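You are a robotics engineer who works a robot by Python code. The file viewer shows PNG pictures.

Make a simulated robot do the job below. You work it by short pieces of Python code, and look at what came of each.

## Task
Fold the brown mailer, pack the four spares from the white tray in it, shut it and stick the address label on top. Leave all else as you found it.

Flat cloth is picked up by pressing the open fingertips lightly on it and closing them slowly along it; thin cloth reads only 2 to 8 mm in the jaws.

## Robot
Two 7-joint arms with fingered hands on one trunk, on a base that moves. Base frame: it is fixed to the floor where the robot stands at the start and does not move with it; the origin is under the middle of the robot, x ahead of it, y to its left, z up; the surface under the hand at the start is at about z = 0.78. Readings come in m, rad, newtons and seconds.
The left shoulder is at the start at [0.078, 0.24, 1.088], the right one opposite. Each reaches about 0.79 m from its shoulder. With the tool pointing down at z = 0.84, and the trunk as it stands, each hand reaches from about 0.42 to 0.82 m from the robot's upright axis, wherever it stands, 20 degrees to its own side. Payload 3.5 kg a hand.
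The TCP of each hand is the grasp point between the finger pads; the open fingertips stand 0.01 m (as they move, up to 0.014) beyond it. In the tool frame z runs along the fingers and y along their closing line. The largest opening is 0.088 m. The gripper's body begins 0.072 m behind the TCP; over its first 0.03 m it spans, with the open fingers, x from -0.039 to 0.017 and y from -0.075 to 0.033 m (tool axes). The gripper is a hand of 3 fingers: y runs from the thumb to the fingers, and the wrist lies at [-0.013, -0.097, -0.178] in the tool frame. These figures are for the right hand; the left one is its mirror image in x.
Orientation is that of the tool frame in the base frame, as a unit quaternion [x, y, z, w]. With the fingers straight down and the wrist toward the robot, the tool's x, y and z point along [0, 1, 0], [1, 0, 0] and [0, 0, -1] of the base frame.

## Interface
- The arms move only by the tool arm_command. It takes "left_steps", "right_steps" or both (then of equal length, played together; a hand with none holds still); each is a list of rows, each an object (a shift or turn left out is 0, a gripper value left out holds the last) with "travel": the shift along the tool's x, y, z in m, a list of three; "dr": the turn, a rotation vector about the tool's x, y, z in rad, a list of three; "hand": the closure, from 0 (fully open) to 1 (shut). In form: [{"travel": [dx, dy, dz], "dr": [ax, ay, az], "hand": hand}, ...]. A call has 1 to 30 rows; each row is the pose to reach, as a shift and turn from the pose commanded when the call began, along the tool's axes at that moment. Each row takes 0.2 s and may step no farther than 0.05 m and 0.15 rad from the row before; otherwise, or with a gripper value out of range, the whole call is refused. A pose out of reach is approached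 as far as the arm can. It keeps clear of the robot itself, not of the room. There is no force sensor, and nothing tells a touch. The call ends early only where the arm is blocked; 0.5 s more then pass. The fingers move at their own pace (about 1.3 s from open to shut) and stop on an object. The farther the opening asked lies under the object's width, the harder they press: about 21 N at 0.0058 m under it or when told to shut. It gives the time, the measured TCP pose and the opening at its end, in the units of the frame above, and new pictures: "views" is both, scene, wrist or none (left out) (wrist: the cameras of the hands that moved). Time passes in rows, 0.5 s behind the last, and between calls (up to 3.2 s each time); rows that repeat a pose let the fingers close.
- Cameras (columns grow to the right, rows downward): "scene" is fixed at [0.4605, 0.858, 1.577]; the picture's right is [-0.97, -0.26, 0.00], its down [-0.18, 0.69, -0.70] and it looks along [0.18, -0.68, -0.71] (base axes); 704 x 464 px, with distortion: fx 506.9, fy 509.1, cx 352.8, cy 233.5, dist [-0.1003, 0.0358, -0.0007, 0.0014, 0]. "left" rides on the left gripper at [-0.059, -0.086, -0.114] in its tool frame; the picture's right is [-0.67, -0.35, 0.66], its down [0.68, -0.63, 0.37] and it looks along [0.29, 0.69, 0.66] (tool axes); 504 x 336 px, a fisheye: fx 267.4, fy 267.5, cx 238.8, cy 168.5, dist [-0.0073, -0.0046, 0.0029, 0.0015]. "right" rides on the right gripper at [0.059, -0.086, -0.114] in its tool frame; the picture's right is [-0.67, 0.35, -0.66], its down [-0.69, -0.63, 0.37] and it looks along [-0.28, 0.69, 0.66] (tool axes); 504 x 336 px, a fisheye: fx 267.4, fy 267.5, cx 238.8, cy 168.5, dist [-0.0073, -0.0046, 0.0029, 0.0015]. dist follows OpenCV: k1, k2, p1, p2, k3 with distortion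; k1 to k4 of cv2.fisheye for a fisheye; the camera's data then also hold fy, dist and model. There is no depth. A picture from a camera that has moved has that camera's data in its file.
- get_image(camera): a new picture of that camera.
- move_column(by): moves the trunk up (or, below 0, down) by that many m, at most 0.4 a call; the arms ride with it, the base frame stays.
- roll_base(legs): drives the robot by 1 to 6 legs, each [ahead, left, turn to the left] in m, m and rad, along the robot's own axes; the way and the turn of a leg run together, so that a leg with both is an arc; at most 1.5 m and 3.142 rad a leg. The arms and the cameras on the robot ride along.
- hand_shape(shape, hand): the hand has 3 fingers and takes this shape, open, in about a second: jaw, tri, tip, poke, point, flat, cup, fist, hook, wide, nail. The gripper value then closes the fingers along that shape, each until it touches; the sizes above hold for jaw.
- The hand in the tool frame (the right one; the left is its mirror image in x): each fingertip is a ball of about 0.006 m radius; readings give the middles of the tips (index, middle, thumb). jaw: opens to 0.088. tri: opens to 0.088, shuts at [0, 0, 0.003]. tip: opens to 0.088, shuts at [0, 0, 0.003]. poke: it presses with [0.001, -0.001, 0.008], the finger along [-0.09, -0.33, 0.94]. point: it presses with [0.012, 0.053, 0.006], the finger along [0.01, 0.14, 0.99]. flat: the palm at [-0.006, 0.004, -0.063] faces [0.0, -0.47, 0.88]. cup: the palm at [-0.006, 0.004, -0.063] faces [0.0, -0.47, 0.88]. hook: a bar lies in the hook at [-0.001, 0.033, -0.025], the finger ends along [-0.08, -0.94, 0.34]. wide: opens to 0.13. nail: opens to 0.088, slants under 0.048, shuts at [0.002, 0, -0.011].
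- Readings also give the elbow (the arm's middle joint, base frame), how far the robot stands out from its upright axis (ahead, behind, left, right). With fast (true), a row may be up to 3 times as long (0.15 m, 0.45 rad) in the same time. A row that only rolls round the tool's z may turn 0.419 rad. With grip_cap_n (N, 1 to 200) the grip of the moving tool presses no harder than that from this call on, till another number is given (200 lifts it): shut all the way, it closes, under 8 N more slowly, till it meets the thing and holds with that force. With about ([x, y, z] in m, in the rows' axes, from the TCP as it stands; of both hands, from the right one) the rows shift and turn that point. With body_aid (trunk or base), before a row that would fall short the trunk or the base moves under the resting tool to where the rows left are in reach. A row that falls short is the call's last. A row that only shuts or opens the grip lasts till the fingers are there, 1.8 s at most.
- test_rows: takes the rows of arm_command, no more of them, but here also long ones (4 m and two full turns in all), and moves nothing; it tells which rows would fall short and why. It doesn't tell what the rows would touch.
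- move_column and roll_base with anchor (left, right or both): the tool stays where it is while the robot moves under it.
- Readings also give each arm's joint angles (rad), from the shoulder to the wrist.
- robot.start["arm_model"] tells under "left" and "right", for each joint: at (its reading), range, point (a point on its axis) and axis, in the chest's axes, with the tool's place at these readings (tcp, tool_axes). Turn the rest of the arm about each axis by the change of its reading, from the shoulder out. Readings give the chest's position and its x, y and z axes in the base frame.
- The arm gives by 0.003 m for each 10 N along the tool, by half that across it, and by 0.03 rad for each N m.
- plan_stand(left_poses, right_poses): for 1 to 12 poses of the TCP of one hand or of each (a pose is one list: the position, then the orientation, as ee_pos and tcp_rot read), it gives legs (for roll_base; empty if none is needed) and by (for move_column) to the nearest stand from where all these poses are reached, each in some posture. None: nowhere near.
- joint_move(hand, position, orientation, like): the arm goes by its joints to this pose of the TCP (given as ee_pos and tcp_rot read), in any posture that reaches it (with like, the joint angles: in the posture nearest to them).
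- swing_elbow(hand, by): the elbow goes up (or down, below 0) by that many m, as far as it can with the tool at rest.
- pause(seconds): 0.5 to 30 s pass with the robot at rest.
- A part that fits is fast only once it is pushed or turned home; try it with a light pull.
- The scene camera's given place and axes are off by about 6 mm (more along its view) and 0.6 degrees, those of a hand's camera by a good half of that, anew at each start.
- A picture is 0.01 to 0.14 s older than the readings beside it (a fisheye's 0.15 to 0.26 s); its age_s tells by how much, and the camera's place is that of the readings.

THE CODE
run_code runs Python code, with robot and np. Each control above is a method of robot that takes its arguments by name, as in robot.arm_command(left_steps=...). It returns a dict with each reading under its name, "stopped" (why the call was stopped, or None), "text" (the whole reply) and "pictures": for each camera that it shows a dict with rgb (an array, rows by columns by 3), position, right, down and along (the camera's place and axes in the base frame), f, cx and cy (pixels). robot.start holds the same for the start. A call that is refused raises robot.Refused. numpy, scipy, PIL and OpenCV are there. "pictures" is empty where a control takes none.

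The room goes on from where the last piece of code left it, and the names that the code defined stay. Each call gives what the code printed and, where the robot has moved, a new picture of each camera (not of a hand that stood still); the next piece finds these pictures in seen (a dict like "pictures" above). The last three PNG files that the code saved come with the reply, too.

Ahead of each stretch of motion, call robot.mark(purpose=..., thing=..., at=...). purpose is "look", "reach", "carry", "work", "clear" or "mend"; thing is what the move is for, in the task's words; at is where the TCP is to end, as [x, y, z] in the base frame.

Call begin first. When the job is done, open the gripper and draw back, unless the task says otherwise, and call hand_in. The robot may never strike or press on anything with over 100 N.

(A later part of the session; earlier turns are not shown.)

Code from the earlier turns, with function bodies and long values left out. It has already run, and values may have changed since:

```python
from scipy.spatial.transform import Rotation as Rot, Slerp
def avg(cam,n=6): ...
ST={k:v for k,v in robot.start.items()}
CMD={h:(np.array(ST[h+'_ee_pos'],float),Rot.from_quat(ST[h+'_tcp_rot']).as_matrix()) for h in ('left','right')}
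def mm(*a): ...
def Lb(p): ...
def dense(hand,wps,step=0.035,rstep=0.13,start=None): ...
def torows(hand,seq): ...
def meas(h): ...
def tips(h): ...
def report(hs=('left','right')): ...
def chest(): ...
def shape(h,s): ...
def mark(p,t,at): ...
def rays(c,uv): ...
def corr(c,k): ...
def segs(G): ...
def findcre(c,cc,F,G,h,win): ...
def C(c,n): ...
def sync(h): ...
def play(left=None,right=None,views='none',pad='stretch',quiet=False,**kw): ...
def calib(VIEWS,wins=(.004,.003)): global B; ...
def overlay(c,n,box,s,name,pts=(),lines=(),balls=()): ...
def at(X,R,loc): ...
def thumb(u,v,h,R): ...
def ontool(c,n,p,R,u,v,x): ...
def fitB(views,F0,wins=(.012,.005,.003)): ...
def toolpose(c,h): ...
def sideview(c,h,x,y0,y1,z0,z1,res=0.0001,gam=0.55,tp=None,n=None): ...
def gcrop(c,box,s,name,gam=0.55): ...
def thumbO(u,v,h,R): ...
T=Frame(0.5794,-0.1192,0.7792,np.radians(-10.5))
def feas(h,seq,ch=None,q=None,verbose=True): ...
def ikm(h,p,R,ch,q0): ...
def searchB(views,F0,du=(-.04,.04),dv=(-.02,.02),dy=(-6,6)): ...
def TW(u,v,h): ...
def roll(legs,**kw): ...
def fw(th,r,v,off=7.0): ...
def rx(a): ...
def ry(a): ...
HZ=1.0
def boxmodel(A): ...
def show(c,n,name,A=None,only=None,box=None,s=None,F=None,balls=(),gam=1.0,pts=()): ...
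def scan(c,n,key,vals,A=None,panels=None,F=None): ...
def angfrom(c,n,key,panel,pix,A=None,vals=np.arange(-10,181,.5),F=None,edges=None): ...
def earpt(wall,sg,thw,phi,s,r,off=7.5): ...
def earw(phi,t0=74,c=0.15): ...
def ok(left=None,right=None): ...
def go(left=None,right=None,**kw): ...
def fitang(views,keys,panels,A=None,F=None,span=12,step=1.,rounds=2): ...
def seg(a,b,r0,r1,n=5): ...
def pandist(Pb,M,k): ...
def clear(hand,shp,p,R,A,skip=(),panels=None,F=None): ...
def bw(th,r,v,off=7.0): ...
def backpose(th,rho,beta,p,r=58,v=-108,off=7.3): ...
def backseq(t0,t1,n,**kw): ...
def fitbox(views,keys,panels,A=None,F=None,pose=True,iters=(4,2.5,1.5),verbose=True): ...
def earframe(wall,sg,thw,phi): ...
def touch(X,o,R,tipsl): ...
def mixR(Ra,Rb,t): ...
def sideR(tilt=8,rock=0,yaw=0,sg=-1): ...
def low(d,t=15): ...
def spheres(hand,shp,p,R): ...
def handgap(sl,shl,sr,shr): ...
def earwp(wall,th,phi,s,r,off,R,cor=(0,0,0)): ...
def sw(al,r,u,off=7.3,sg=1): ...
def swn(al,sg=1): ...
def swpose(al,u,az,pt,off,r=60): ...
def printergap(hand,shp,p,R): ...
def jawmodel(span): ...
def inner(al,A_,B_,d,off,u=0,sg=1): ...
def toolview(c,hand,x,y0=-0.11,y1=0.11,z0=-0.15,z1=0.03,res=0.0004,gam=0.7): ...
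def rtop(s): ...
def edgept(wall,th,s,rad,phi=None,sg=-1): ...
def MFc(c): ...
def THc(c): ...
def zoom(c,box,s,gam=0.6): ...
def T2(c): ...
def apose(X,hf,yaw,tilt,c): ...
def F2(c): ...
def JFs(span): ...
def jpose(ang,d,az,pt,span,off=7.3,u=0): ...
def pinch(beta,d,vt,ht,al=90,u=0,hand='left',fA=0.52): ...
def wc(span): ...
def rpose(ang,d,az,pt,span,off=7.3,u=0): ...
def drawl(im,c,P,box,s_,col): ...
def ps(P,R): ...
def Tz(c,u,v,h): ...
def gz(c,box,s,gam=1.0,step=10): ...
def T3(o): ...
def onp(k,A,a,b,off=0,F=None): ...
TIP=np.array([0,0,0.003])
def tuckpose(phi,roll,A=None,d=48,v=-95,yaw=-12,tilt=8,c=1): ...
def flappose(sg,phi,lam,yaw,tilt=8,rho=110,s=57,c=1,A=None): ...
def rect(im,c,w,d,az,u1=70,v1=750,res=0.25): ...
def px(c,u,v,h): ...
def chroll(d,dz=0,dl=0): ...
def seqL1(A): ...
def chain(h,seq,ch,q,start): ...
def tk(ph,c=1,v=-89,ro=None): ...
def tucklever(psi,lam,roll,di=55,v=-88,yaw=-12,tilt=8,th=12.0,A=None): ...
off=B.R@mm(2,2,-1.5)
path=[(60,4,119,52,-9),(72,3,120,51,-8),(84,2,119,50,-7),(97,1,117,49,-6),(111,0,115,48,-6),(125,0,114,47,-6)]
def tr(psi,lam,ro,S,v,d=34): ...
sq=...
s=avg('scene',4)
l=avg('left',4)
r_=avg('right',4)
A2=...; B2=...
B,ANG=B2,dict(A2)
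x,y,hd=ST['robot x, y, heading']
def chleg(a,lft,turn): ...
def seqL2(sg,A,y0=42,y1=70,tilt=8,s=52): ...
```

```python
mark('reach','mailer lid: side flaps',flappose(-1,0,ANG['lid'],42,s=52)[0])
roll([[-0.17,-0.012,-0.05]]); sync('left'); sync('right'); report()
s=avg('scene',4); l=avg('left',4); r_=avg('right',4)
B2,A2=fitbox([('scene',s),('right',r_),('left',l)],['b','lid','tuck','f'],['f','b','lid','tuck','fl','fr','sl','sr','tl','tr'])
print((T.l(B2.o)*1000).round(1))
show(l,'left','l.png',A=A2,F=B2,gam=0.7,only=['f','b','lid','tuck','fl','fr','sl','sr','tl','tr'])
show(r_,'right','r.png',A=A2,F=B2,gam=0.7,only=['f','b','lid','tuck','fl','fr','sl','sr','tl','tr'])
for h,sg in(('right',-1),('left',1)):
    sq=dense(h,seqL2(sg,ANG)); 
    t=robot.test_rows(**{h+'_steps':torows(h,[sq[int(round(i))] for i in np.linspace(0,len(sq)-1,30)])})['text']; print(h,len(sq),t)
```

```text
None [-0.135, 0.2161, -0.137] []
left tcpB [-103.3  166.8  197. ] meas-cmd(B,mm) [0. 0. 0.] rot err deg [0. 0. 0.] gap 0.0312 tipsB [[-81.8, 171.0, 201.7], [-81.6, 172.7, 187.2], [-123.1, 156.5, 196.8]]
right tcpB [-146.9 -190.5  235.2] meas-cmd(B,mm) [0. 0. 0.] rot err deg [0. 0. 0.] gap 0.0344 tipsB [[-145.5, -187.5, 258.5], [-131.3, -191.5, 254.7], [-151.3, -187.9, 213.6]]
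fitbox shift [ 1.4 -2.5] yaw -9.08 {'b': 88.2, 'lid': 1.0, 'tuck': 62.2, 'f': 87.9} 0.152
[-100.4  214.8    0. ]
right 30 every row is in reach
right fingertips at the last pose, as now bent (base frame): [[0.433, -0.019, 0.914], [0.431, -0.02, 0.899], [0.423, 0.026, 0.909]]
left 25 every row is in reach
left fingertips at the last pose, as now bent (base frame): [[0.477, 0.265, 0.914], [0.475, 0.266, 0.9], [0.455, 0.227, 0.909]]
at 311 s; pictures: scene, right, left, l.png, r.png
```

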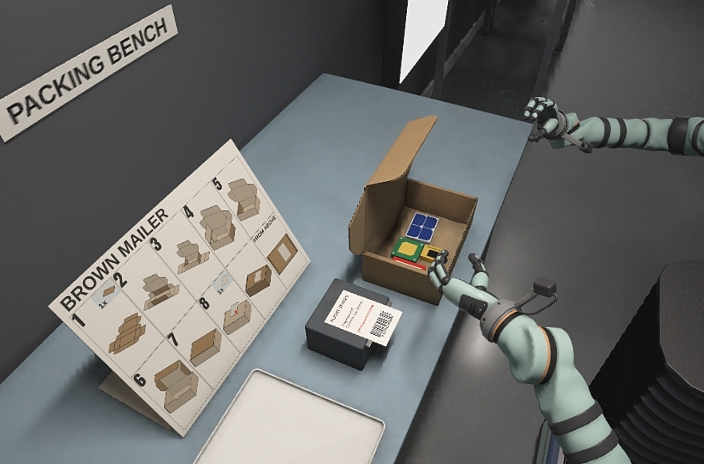

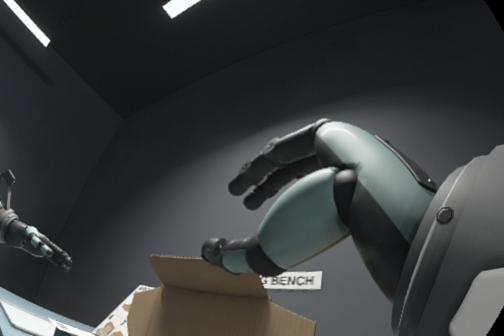

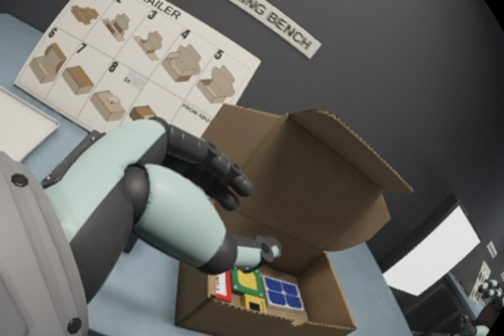

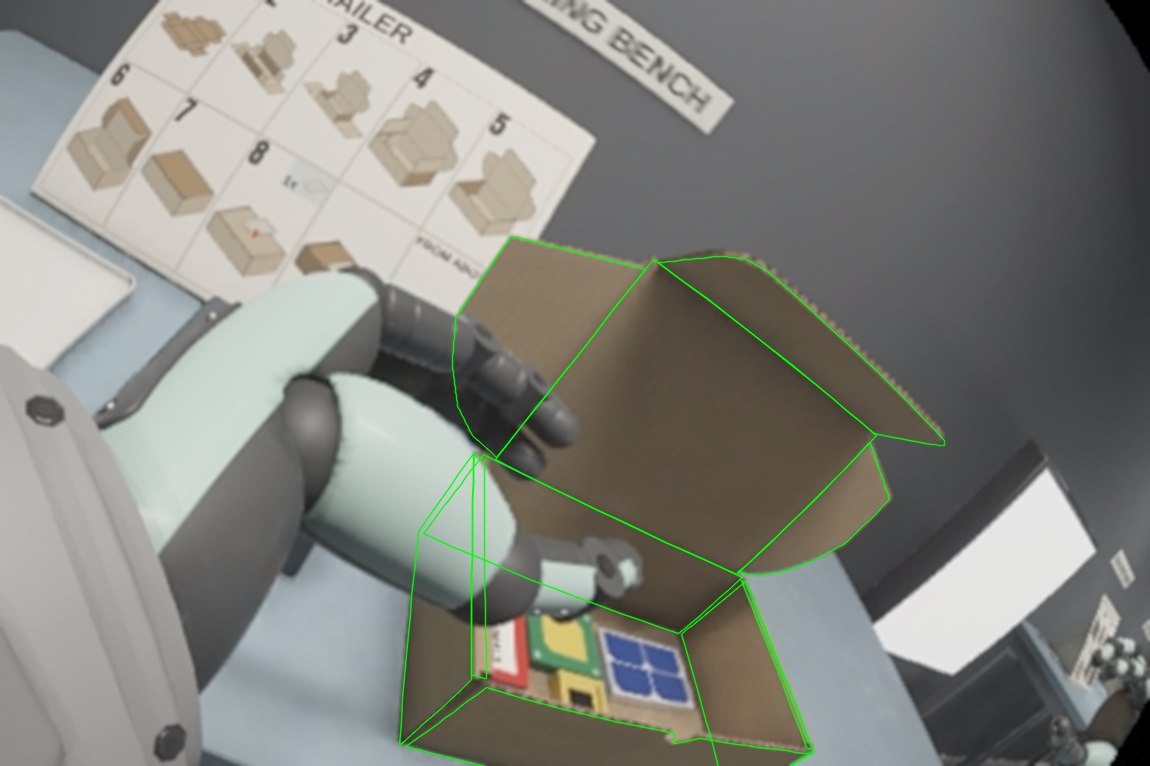

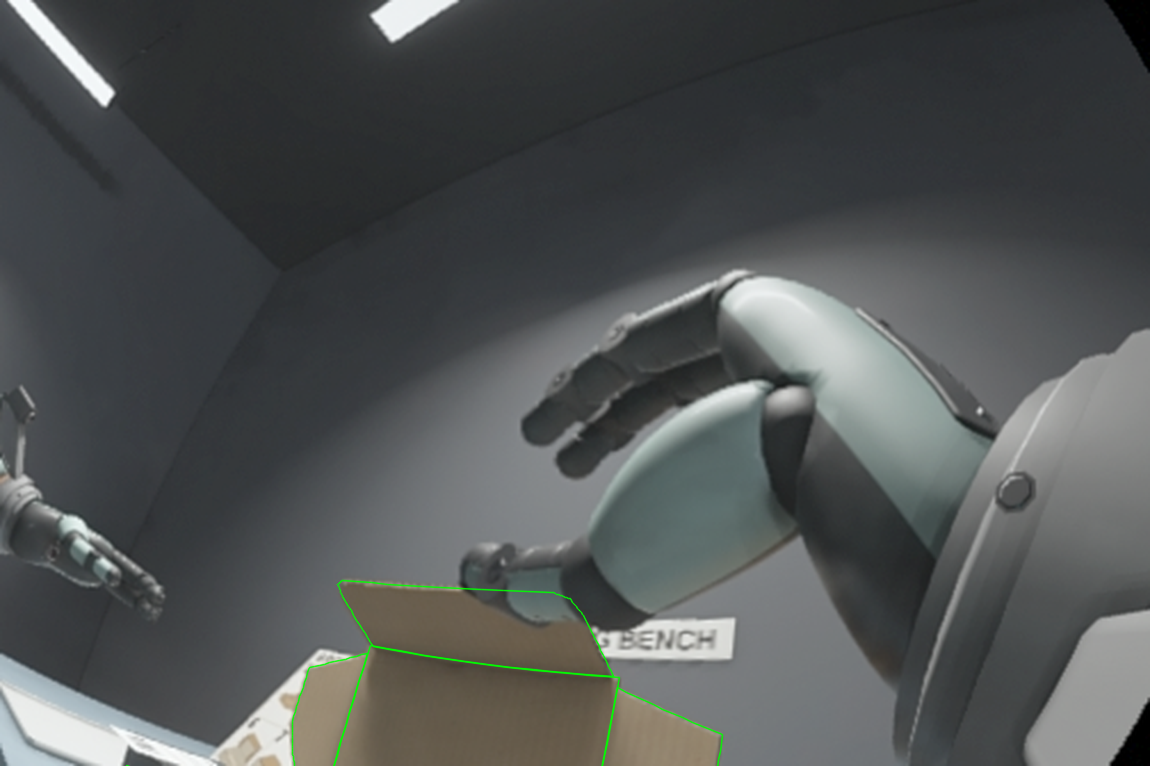

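```python
B,ANG=B2,dict(A2)
jc=lambda S:float(np.clip((100-S)/87,0,1))
SEQ={}
for h,sg,gf in(('left',1,jc),('right',-1,wc)):
    p,R,_=flappose(sg,0,ANG['lid'],42,s=50); pc,Rc=CMD[h]; g=gf(46)
    w=[(p+B.R@mm(-60,sg*42,4),mixR(Rc,R,0.8),g,0.03),(p+B.R@mm(-12,sg*30,0),R,g,0.02),(p+B.R@mm(-3,sg*12,0),R,g,0.02),(p,R,g,0.012)]
    SEQ[h]=dense(h,w); print(h,len(SEQ[h]))
    for p_,R_,g_ in SEQ[h]:
        d=low(clear(h,jawmodel(0.046),p_,R_,ANG),14)
        if d: print(Lb(p_),d)
print(handgap(SEQ['left'],jawmodel(.046),SEQ['right'],jawmodel(.046)))
go(left=SEQ['left'],right=SEQ['right'])
s=avg('scene',4); l=avg('left',4); r_=avg('right',4)
B2,A2=fitbox([('scene',s),('right',r_),('left',l)],['b','lid','tuck'],['f','b','lid','tuck','fl','fr','sl','sr','tl','tr'])
show(l,'left','l.png',A=A2,F=B2,gam=0.7,box=(130,80,400,336),only=['b','lid','tuck','fl','fr'],balls=tips('left'))
show(r_,'right','r.png',A=A2,F=B2,gam=0.7,box=(100,80,370,336),only=['b','lid','tuck','fl','fr'],balls=tips('right'))
def flat(h,k,A=None,F=None):
    Rk,tk_=boxmodel(A or ANG)[k][1]; q=((F or B).l(tips(h))*1000-tk_)@Rk; q[:,2]-=HZ; return q.round(1).tolist()
print(flat('left','fl',A2,B2),flat('right','fr',A2,B2))
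```

```text
left 12
[ 73.5 184.9 189.1] {'index': (12, 'fl'), 'middle': (13, 'fl')}
[ 78.  175.9 189.1] {'index': (9, 'fl'), 'middle': (9, 'fl'), 'thumb': (13, 'fl')}
[ 79.5 169.9 189.1] {'index': (8, 'fl'), 'middle': (8, 'fl'), 'thumb': (11, 'fl')}
[ 81.  163.9 189.1] {'index': (8, 'fl'), 'middle': (9, 'fl'), 'thumb': (10, 'fl')}
right 16
[  73.5 -184.9  189.1] {'index': (12, 'fr'), 'middle': (13, 'fr')}
[  78.  -175.9  189.1] {'index': (9, 'fr'), 'middle': (9, 'fr'), 'thumb': (13, 'fr')}
[  79.5 -169.9  189.1] {'index': (8, 'fr'), 'middle': (8, 'fr'), 'thumb': (11, 'fr')}
[  81.  -163.9  189.1] {'index': (8, 'fr'), 'middle': (9, 'fr'), 'thumb': (10, 'fr')}
[337, 342, 347, 353, 358, 364, 366, 363, 360, 352, 342, 331, 315, 301, 290, 280]
EXTRA ["left joints allow a turn about the tool's z of: [1.571, -2.094]", "right joints allow a turn about the tool's z of: [2.269, -1.745]"]
left tcpB [ 79.4 165.2 188.9] meas-cmd(B,mm) [-1.6  1.3 -0.2] rot err deg [0.3 0.  0. ] gap 0.0325 tipsB [[98.9, 177.8, 193.4], [97.4, 179.8, 180.1], [64.5, 146.8, 188.3]]
right tcpB [  81.9 -163.7  190.6] meas-cmd(B,mm) [0.8 0.2 1.5] rot err deg [-0.2 -0.3 -0.1] gap 0.0344 tipsB [[100.9, -176.6, 195.7], [100.0, -177.6, 180.5], [66.6, -147.6, 189.8]]
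fitbox shift [0.  1.7] yaw -9.02 {'b': 88.1, 'lid': 0.9, 'tuck': 60.5} 0.083
[[271.8, 175.9, -15.3], [258.5, 178.0, -14.1], [266.1, 145.1, 19.1]] [[274.1, -178.4, -16.9], [258.9, -179.4, -16.3], [267.7, -149.4, 17.3]]
at 315 s; pictures: scene, right, left, l.png, r.png
```

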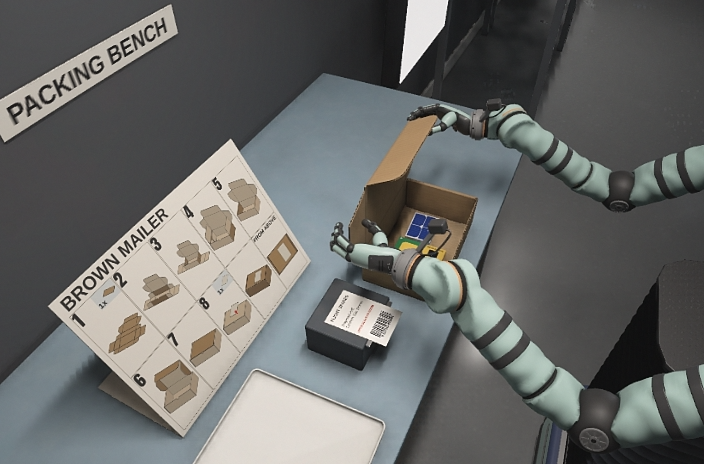

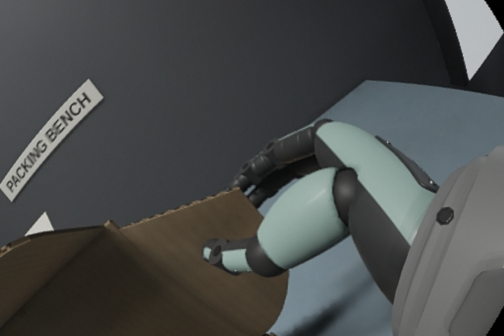

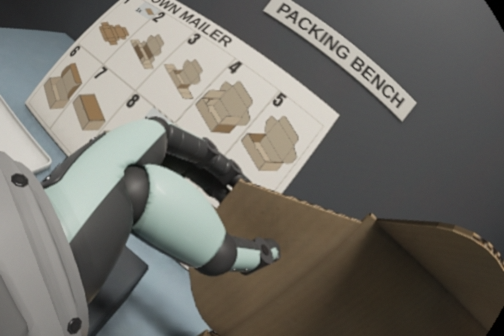

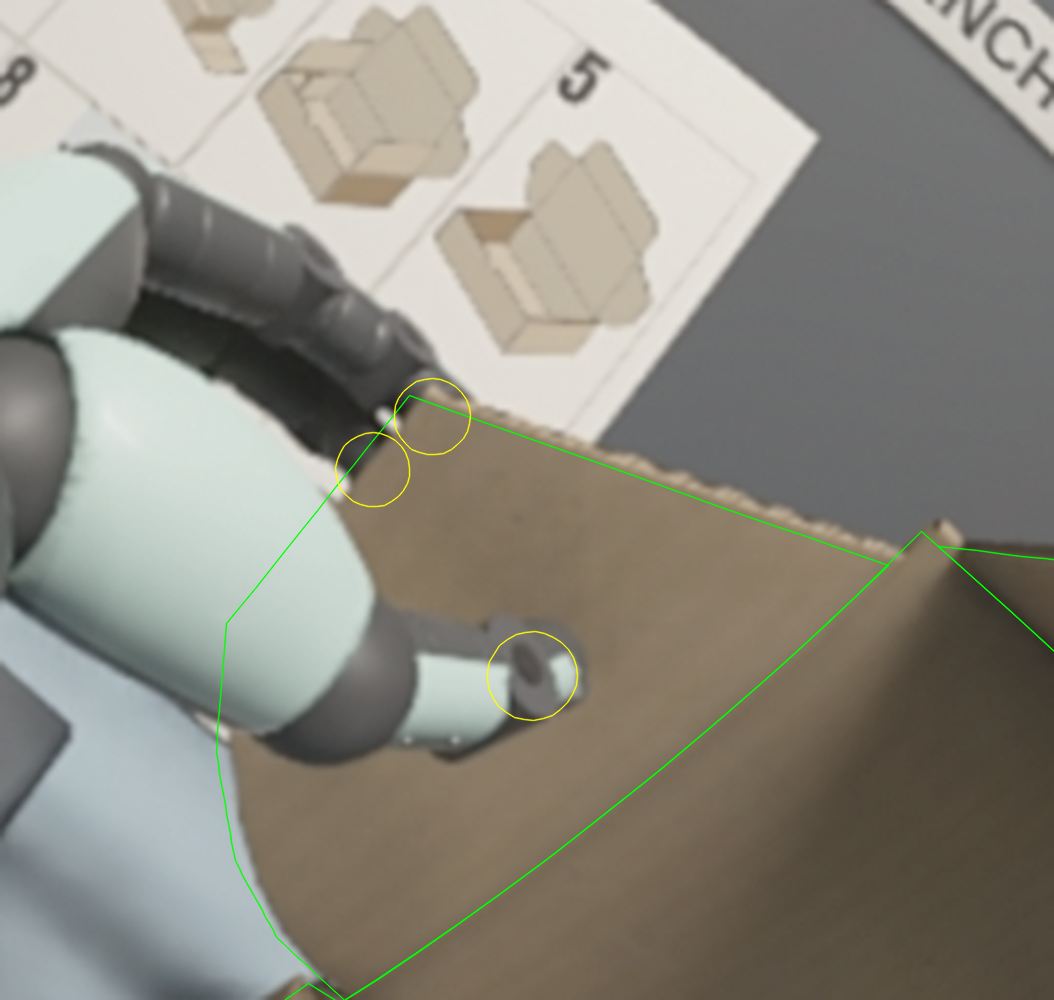

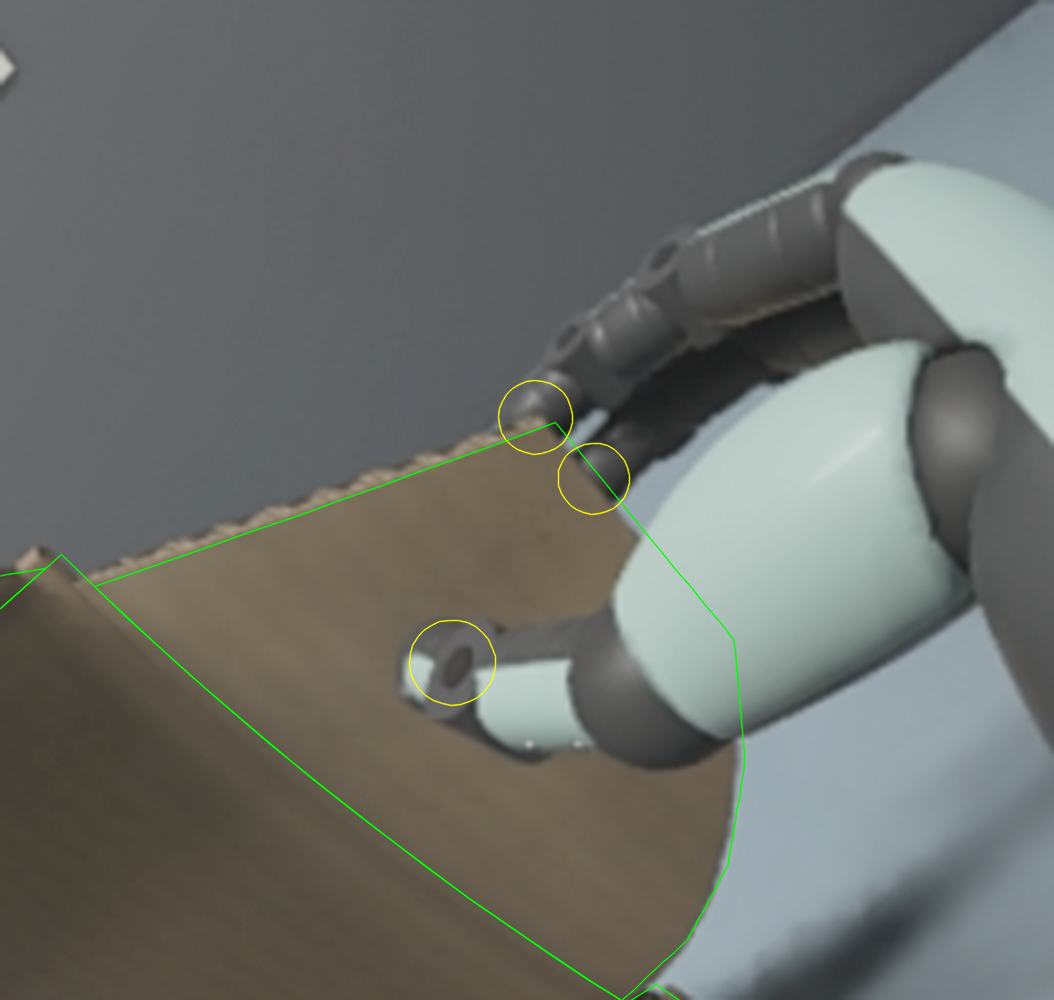

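```python
B,ANG=B2,dict(A2); lam0=ANG['lid']
OFF={'left':B.R@mm(1.2,-1.0,0),'right':B.R@mm(-0.5,-0.2,-1.2)}
SG={'left':1,'right':-1}
def fp(h,ph,lam,yaw,s=47,g=1.0):
    p,R,_=flappose(SG[h],ph,lam,yaw,s=s,A=ANG); return (p+OFF[h],R,g)
mark('work','mailer lid: side flaps',fp('right',95,46,70)[0])
g0={'left':jc(40),'right':wc(40)}
a={h:[fp(h,0,lam0,43,g=g0[h]),fp(h,0,lam0,43)] for h in SG}
play(left=a['left'],right=a['right'],grip_cap_n=12)
print(ST['left_fingertips'],ST['right_fingertips'])
a={h:[fp(h,ph,lam0+1*ph/40,43+ph*0.55) for ph in np.linspace(0,40,7)[1:]] for h in SG}
go(left=a['left'],right=a['right'])
def look(A0,keys=('b','lid','fl','fr','tuck'),pan=('f','b','lid','tuck','fl','fr','sl','sr','tl','tr'),lb=(130,80,504,336),rb=(0,80,370,336)):
    global s,l,r_,B2,A2
    s=avg('scene',4); l=avg('left',4); r_=avg('right',4)
    B2,A2=fitbox([('scene',s),('right',r_),('left',l)],list(keys),list(pan),A=A0)
    print((T.l(B2.o)*1000).round(1))
    show(l,'left','l.png',A=A2,F=B2,gam=0.7,box=lb,only=pan,balls=tips('left'))
    show(r_,'right','r.png',A=A2,F=B2,gam=0.7,box=rb,only=pan,balls=tips('right'))
    show(s,'scene','s.png',A=A2,F=B2,box=(330,90,520,330),gam=0.8,only=pan,balls=list(tips('right'))+list(tips('left')))
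look(dict(ANG,fl=36,fr=36,lid=4))
print(ST['left_fingertips'],ST['right_fingertips'])
print(flat('left','fl',A2,B2),flat('right','fr',A2,B2))
```

```text
EXTRA ["left joints allow a turn about the tool's z of: [1.745, -2.094]", "right joints allow a turn about the tool's z of: [2.269, -1.745]"]
left tcpB [ 81.3 160.4 188.1] meas-cmd(B,mm) [-1.6  0.5 -1. ] rot err deg [ 0.  -0.  -0.4] gap 0.0068 tipsB [[88.2, 162.1, 192.7], [86.2, 162.6, 177.2], [76.1, 152.6, 188.9]]
right tcpB [  82.7 -160.5  187.9] meas-cmd(B,mm) [1.5 0.6 0. ] rot err deg [-0.2 -0.2  0.1] gap 0.0064 tipsB [[90.2, -163.8, 192.2], [89.0, -163.6, 178.8], [78.3, -154.1, 187.2]]
[[-0.005, 0.0063, 0.0028], [0.0106, 0.0052, 0.0032], [-0.0011, -0.0091, 0.0021]] [[0.0046, 0.0078, 0.0021], [-0.0088, 0.0067, 0.0033], [-0.0004, -0.0076, 0.0018]]
EXTRA ["left joints allow a turn about the tool's z of: [1.571, -0.698]", "right joints allow a turn about the tool's z of: [0.349, -1.571]"]
left tcpB [ 50.5 149.7 188.7] meas-cmd(B,mm) [ 0.4  1.7 -0.4] rot err deg [-0.2  0.  -0.1] gap 0.0051 tipsB [[56.3, 153.9, 193.2], [54.7, 154.4, 180.8], [49.2, 143.8, 188.3]]
right tcpB [  48.9 -150.7  190.1] meas-cmd(B,mm) [ 0.6 -1.5  2.2] rot err deg [ 0.  -0.2 -0.2] gap 0.0049 tipsB [[53.7, -154.4, 194.2], [53.6, -155.9, 180.9], [47.3, -144.6, 190.5]]
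fitbox shift [-4.1  0.3] yaw -8.36 {'b': 87.8, 'lid': 1.0, 'fl': 21.6, 'fr': 35.9, 'tuck': 59.7} 0.099
[-104.5  216.7    0. ]
[[-0.005, 0.0063, 0.0028], [0.0075, 0.0061, 0.0029], [0.0002, -0.0059, 0.0014]] [[0.0044, 0.0054, 0.0022], [-0.0088, 0.0067, 0.0033], [0.0005, -0.0062, 0.001]]
[[271.0, 158.2, 5.6], [258.5, 159.2, 6.6], [265.9, 151.5, 15.9]] [[271.7, -163.8, -2.5], [258.5, -164.9, -3.5], [267.9, -159.5, 8.3]]
at 319 s; pictures: scene, right, left, l.png, r.png, s.png
```

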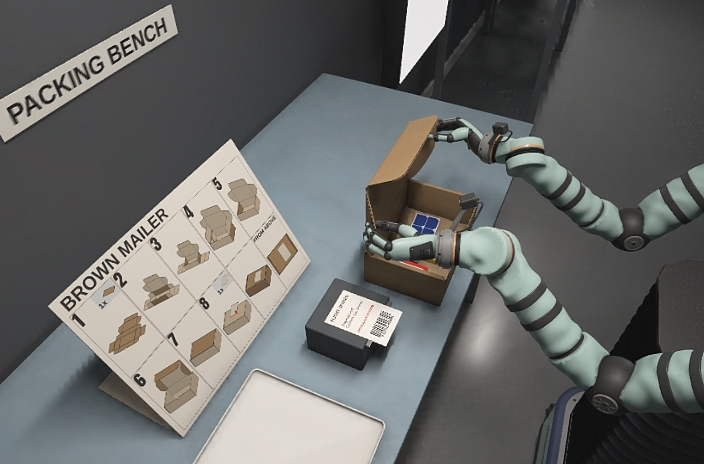

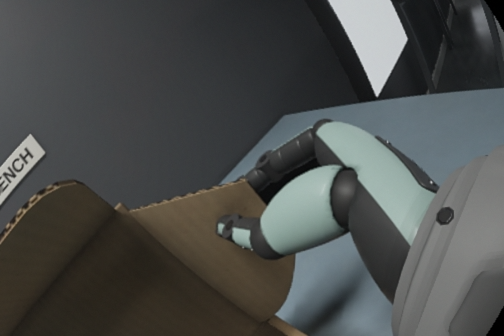

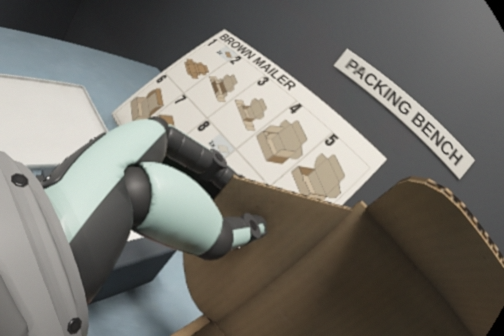

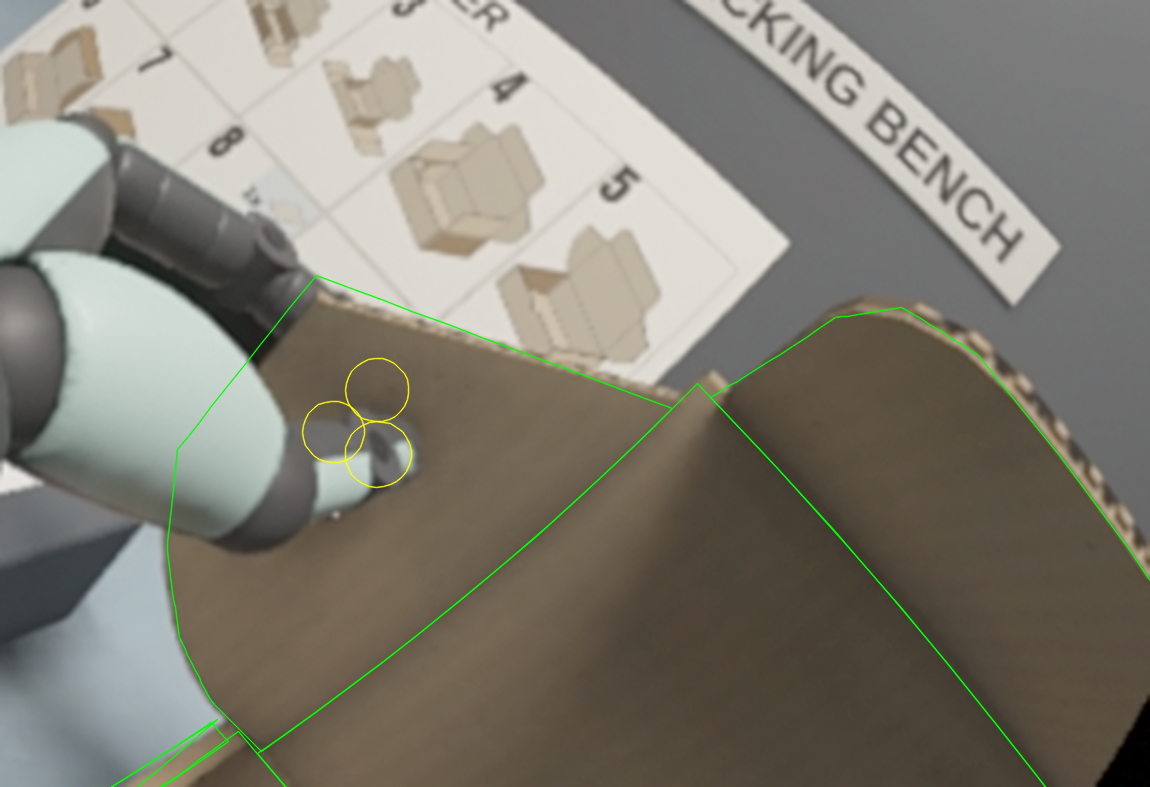

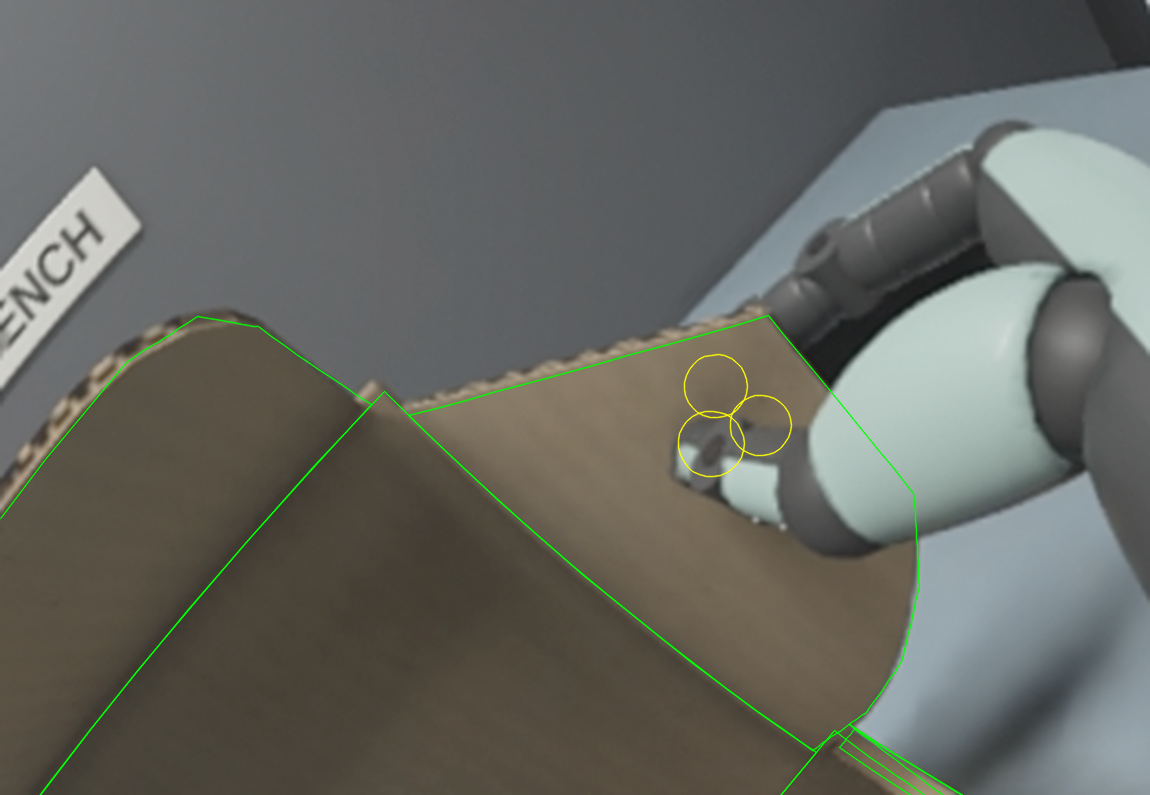

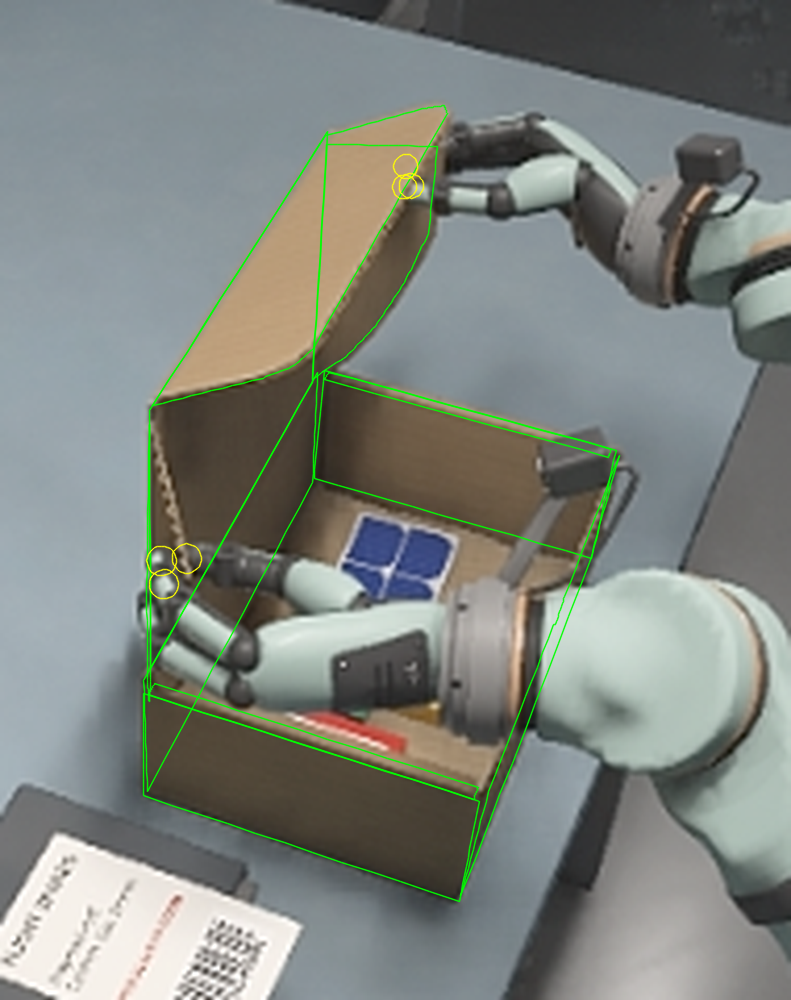

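```python
OFF={'left':B.R@mm(0,-1.5,0),'right':B.R@mm(-0.5,1.2,-1.8)}
a={h:[fp(h,ph,np.interp(ph,[40,96],[lam0+1,7]),np.interp(ph,[40,70,96],[65,70,71]),s=48) for ph in np.linspace(40,96,8)[1:]] for h in SG}
print(handgap(a['left'],jawmodel(.014),a['right'],jawmodel(.014)))
print(robot.test_rows(left_steps=torows('left',a['left']),right_steps=torows('right',a['right']))['text'])
go(left=a['left'],right=a['right'])
look(dict(ANG,fl=93,fr=93,lid=7))
print(ST['left_fingertips'],ST['right_fingertips'])
print(flat('left','fl',A2,B2),flat('right','fr',A2,B2))
```

```text
[148, 128, 107, 87, 72, 56, 41]
every row is in reach
left fingertips at the last pose, as now bent (base frame): [[0.563, 0.218, 0.97], [0.562, 0.218, 0.957], [0.556, 0.208, 0.965]]
right fingertips at the last pose, as now bent (base frame): [[0.528, -0.002, 0.968], [0.527, -0.002, 0.954], [0.525, 0.009, 0.963]]
EXTRA ["left joints allow a turn about the tool's z of: [4.538, -0.524]", "right joints allow a turn about the tool's z of: [0.349, -4.538]"]
left tcpB [ 20.8 108.8 185.6] meas-cmd(B,mm) [-0.9  2.7  1.2] rot err deg [-0.1 -0.1  0.4] gap 0.0045 tipsB [[25.0, 113.5, 189.7], [24.7, 113.4, 176.4], [20.2, 101.8, 186.9]]
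right tcpB [  18.8 -108.4  184.3] meas-cmd(B,mm) [-2.3 -1.9  1.7] rot err deg [-0.  -0.2 -0.6] gap 0.0052 tipsB [[23.2, -112.6, 188.4], [21.9, -113.9, 175.3], [18.8, -101.1, 185.0]]
fitbox shift [-6.5 -0.2] yaw -8.96 {'b': 87.2, 'lid': 6.3, 'fl': 94.1, 'fr': 93.9, 'tuck': 59.2} 0.112
[-106.9  216.2    0. ]
[[-0.0044, 0.0058, 0.0019], [0.0088, 0.0056, 0.0035], [-0.0015, -0.0069, 0.0015]] [[0.0044, 0.0054, 0.0022], [-0.0088, 0.0062, 0.0024], [0.001, -0.0069, 0.0021]]
[[270.8, 155.8, -5.1], [257.6, 156.9, -5.1], [268.3, 161.6, 6.3]] [[269.6, -158.0, -3.9], [256.6, -160.0, -5.3], [266.5, -163.4, 7.2]]
at 321 s; pictures: scene, right, left, l.png, r.png, s.png
```

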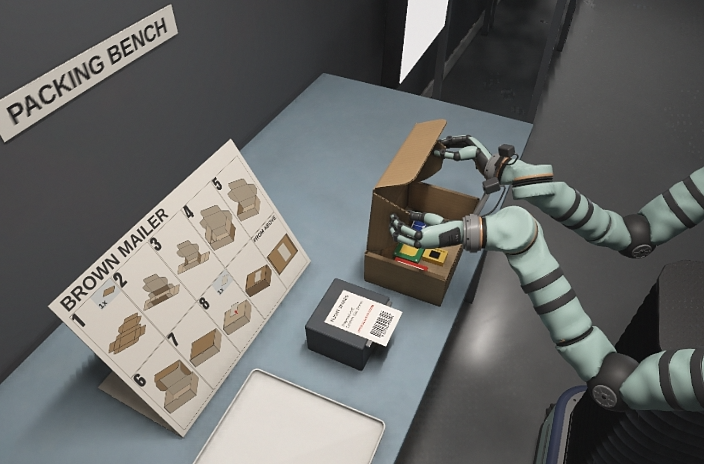

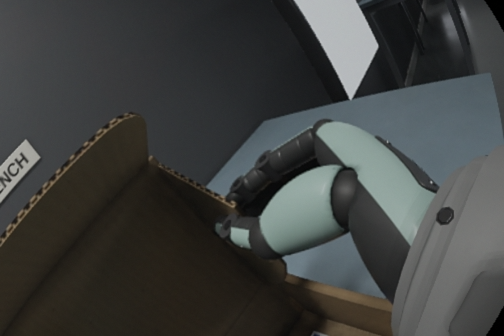

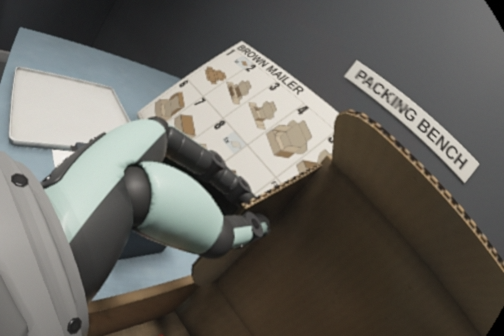

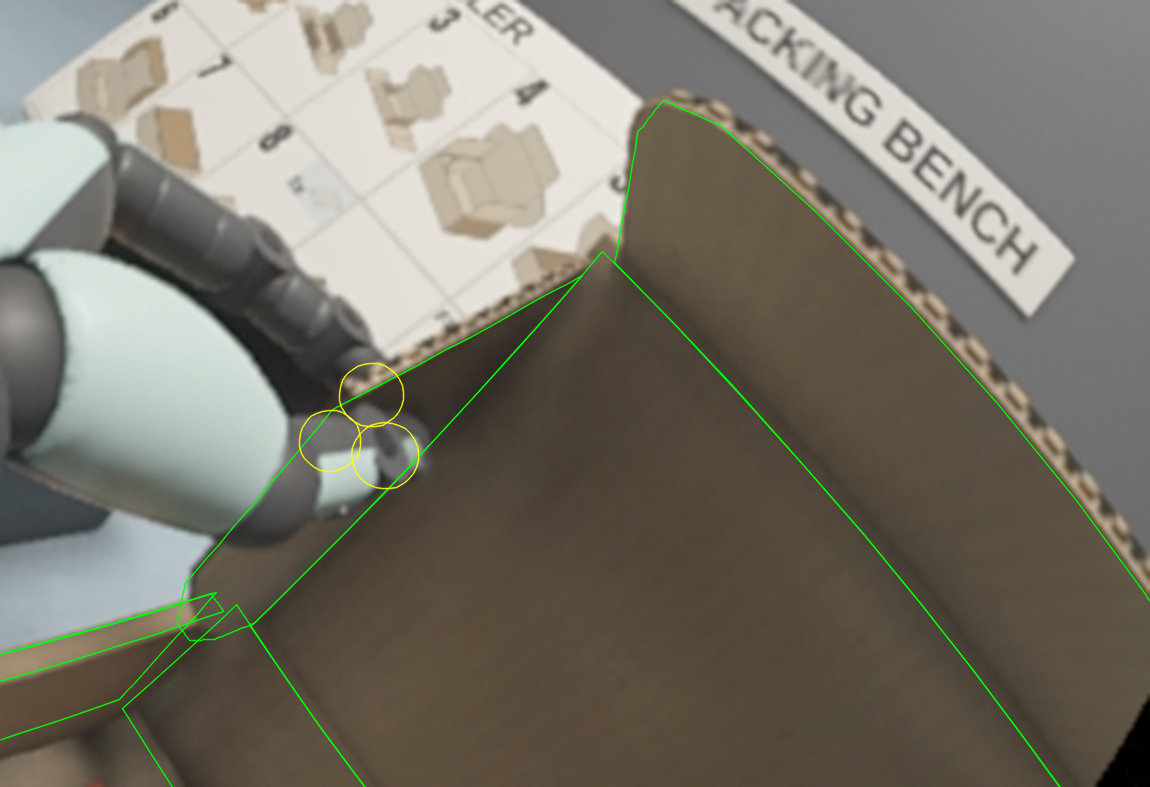

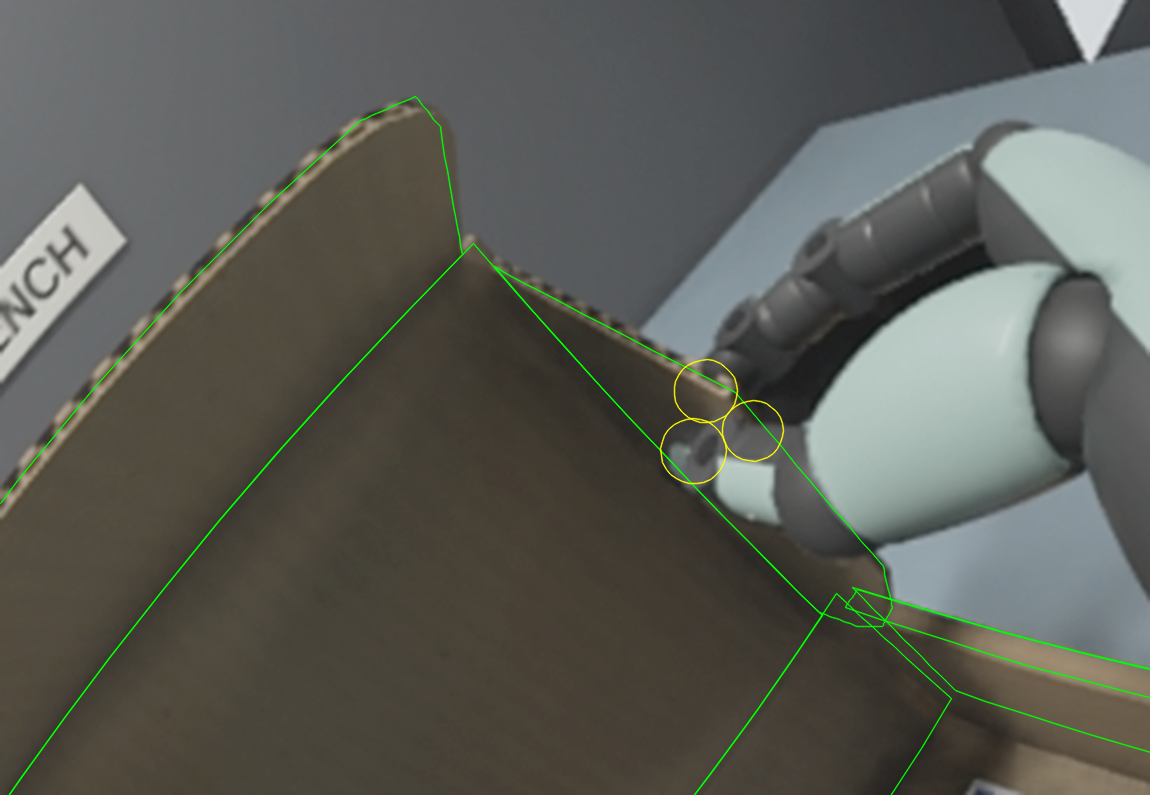

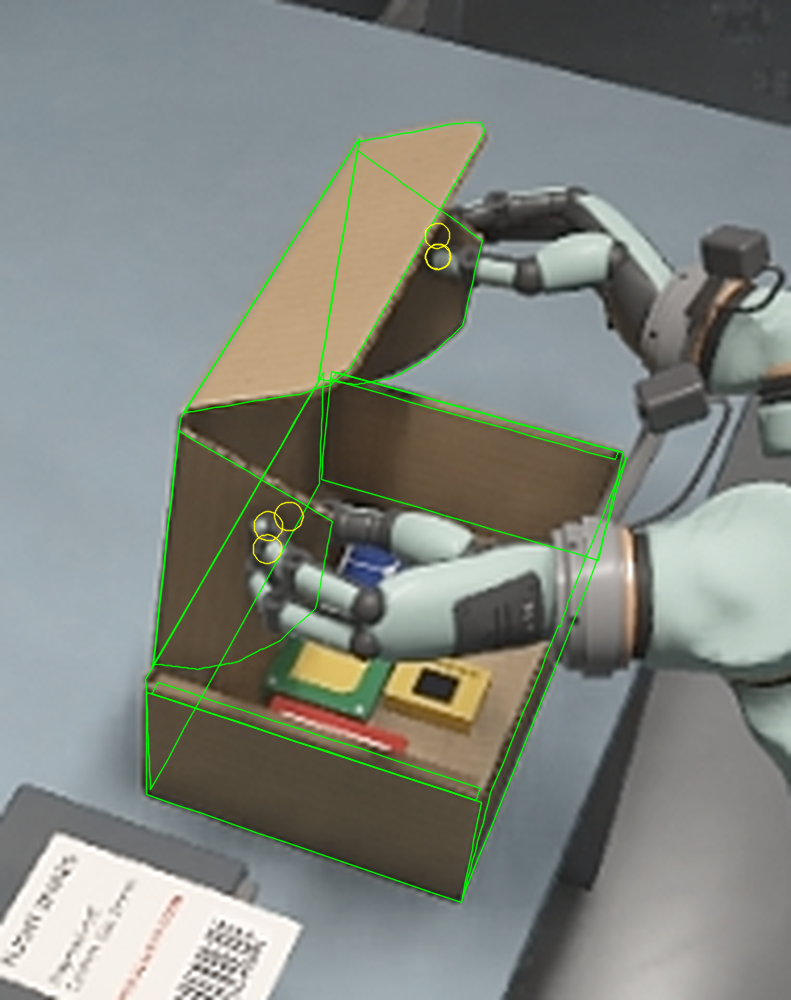

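```python
B,ANG=B2,dict(A2)
Hh=onp('lid',ANG,156.8,0); print(Lb(Hh))
def swing(h,dl,dt):
    p,R=CMD[h]; X=p+R@TIP; Q=B.R@ry(-dl)@B.R.T
    ax=np.cross([0,0,1.],R[:,2]); ax/=np.linalg.norm(ax); R2=Rot.from_rotvec(-ax*np.radians(dt)).as_matrix()@R
    return (Hh+Q@(X-Hh)-R2@TIP,R2,1.0)
a={h:[swing(h,dl,dl/48*5) for dl in np.linspace(0,48,10)[1:]] for h in SG}
for i in(2,5,7,8):
    A=dict(ANG,lid=ANG['lid']+48*(i+1)/9)
    for h in SG: print(h,round(A['lid']),Lb(a[h][i][0]),(B.R.T@a[h][i][1][:,2]).round(2),low(clear(h,jawmodel(.014),a[h][i][0],a[h][i][1],A,panels=['lid','tuck','f','sl','sr','tl','tr']),25))
print(handgap(a['left'],jawmodel(.014),a['right'],jawmodel(.014)))
print(robot.test_rows(left_steps=torows('left',a['left']),right_steps=torows('right',a['right']))['text'])
```

```text
[82.9 -0.  78.6]
left 22 [  1.2 106.3 166. ] [ 0.94 -0.32 -0.11] {}
right 22 [   1.  -106.3  164. ] [ 0.94  0.32 -0.11] {}
left 38 [-19.8 106.3 140.8] [ 0.94 -0.33 -0.08] {}
right 38 [ -19.4 -106.3  138.9] [ 0.94  0.32 -0.08] {}
left 49 [-29.5 106.3 121.2] [ 0.94 -0.33 -0.06] {'thumb': (22, 'tuck')}
right 49 [ -28.8 -106.3  119.4] [ 0.94  0.32 -0.06] {'thumb': (24, 'tuck')}
left 54 [-33.  106.3 110.8] [ 0.94 -0.33 -0.05] {'palm': (21, 'sl'), 'middle': (17, 'tl'), 'thumb': (16, 'tuck')}
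right 54 [ -32.1 -106.3  109. ] [ 0.94  0.32 -0.05] {'palm': (20, 'sr'), 'middle': (15, 'tr'), 'thumb': (18, 'tuck')}
[41, 41, 41, 41, 41, 41, 41, 41, 41]
every row is in reach
left fingertips at the last pose, as now bent (base frame): [[0.502, 0.227, 0.895], [0.503, 0.227, 0.882], [0.496, 0.216, 0.893]]
right fingertips at the last pose, as now bent (base frame): [[0.469, 0.007, 0.894], [0.469, 0.007, 0.88], [0.467, 0.02, 0.89]]
at 321 s; pictures: scene
```

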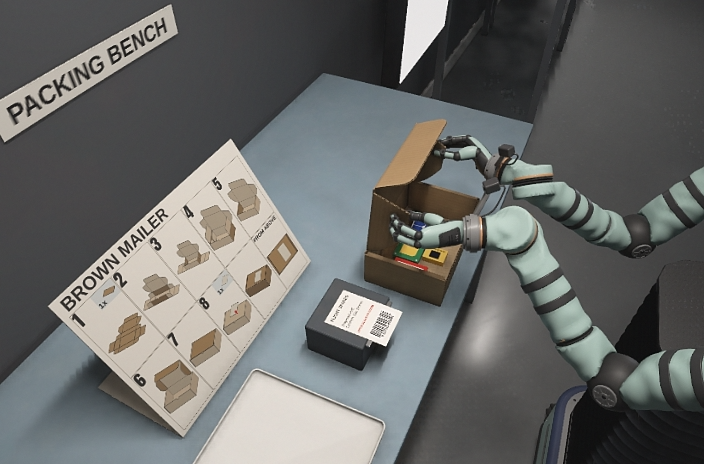

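```python
go(left=a['left'],right=a['right'])
look(dict(ANG,lid=53))
print(ST['left_fingertips'],ST['right_fingertips'])
print(flat('left','fl',A2,B2),flat('right','fr',A2,B2))
print(ST['left_joint angles'],ST['right_joint angles'],ST['left_elbow'],ST['right_elbow'])
```

```text
EXTRA ["left joints allow a turn about the tool's z of: [4.538, -0.524]", "right joints allow a turn about the tool's z of: [0.349, -4.538]"]
left tcpB [-33.1 108.6 112.5] meas-cmd(B,mm) [-0.1  2.3  1.7] rot err deg [-0.2 -0.5  0.1] gap 0.0035 tipsB [[-29.3, 113.5, 116.8], [-28.9, 114.6, 102.8], [-33.7, 102.4, 112.5]]
right tcpB [ -33.1 -107.9  112.6] meas-cmd(B,mm) [-1.  -1.6  3.6] rot err deg [-0.  -0.2 -0.6] gap 0.0052 tipsB [[-27.8, -112.7, 117.3], [-29.3, -113.2, 103.7], [-34.1, -101.3, 112.2]]
fitbox shift [ 2.9 -0.8] yaw -8.38 {'b': 92.3, 'lid': 45.9, 'fl': 93.9, 'fr': 95.0, 'tuck': 60.6} 0.097
[-103.9  215.4    0. ]
[[-0.0044, 0.0058, 0.0019], [0.0096, 0.007, 0.0025], [-0.0001, -0.0061, 0.0015]] [[0.0049, 0.0063, 0.0033], [-0.0088, 0.0062, 0.0024], [-0.0003, -0.0066, 0.0012]]
[[262.0, 154.2, -5.8], [252.4, 164.3, -7.6], [262.5, 161.2, 4.8]] [[262.9, -154.5, -3.7], [255.0, -165.6, -5.1], [264.2, -163.4, 7.1]]
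[0.538, 0.007, -0.415, 1.682, -0.792, -1.141, 2.934] [0.483, -0.002, -0.335, 1.74, -0.812, -1.1, 2.868] [0.0833, 0.4048, 0.8087] [0.0146, -0.0188, 0.8008]
at 323 s; pictures: scene, right, left, l.png, r.png, s.png
```

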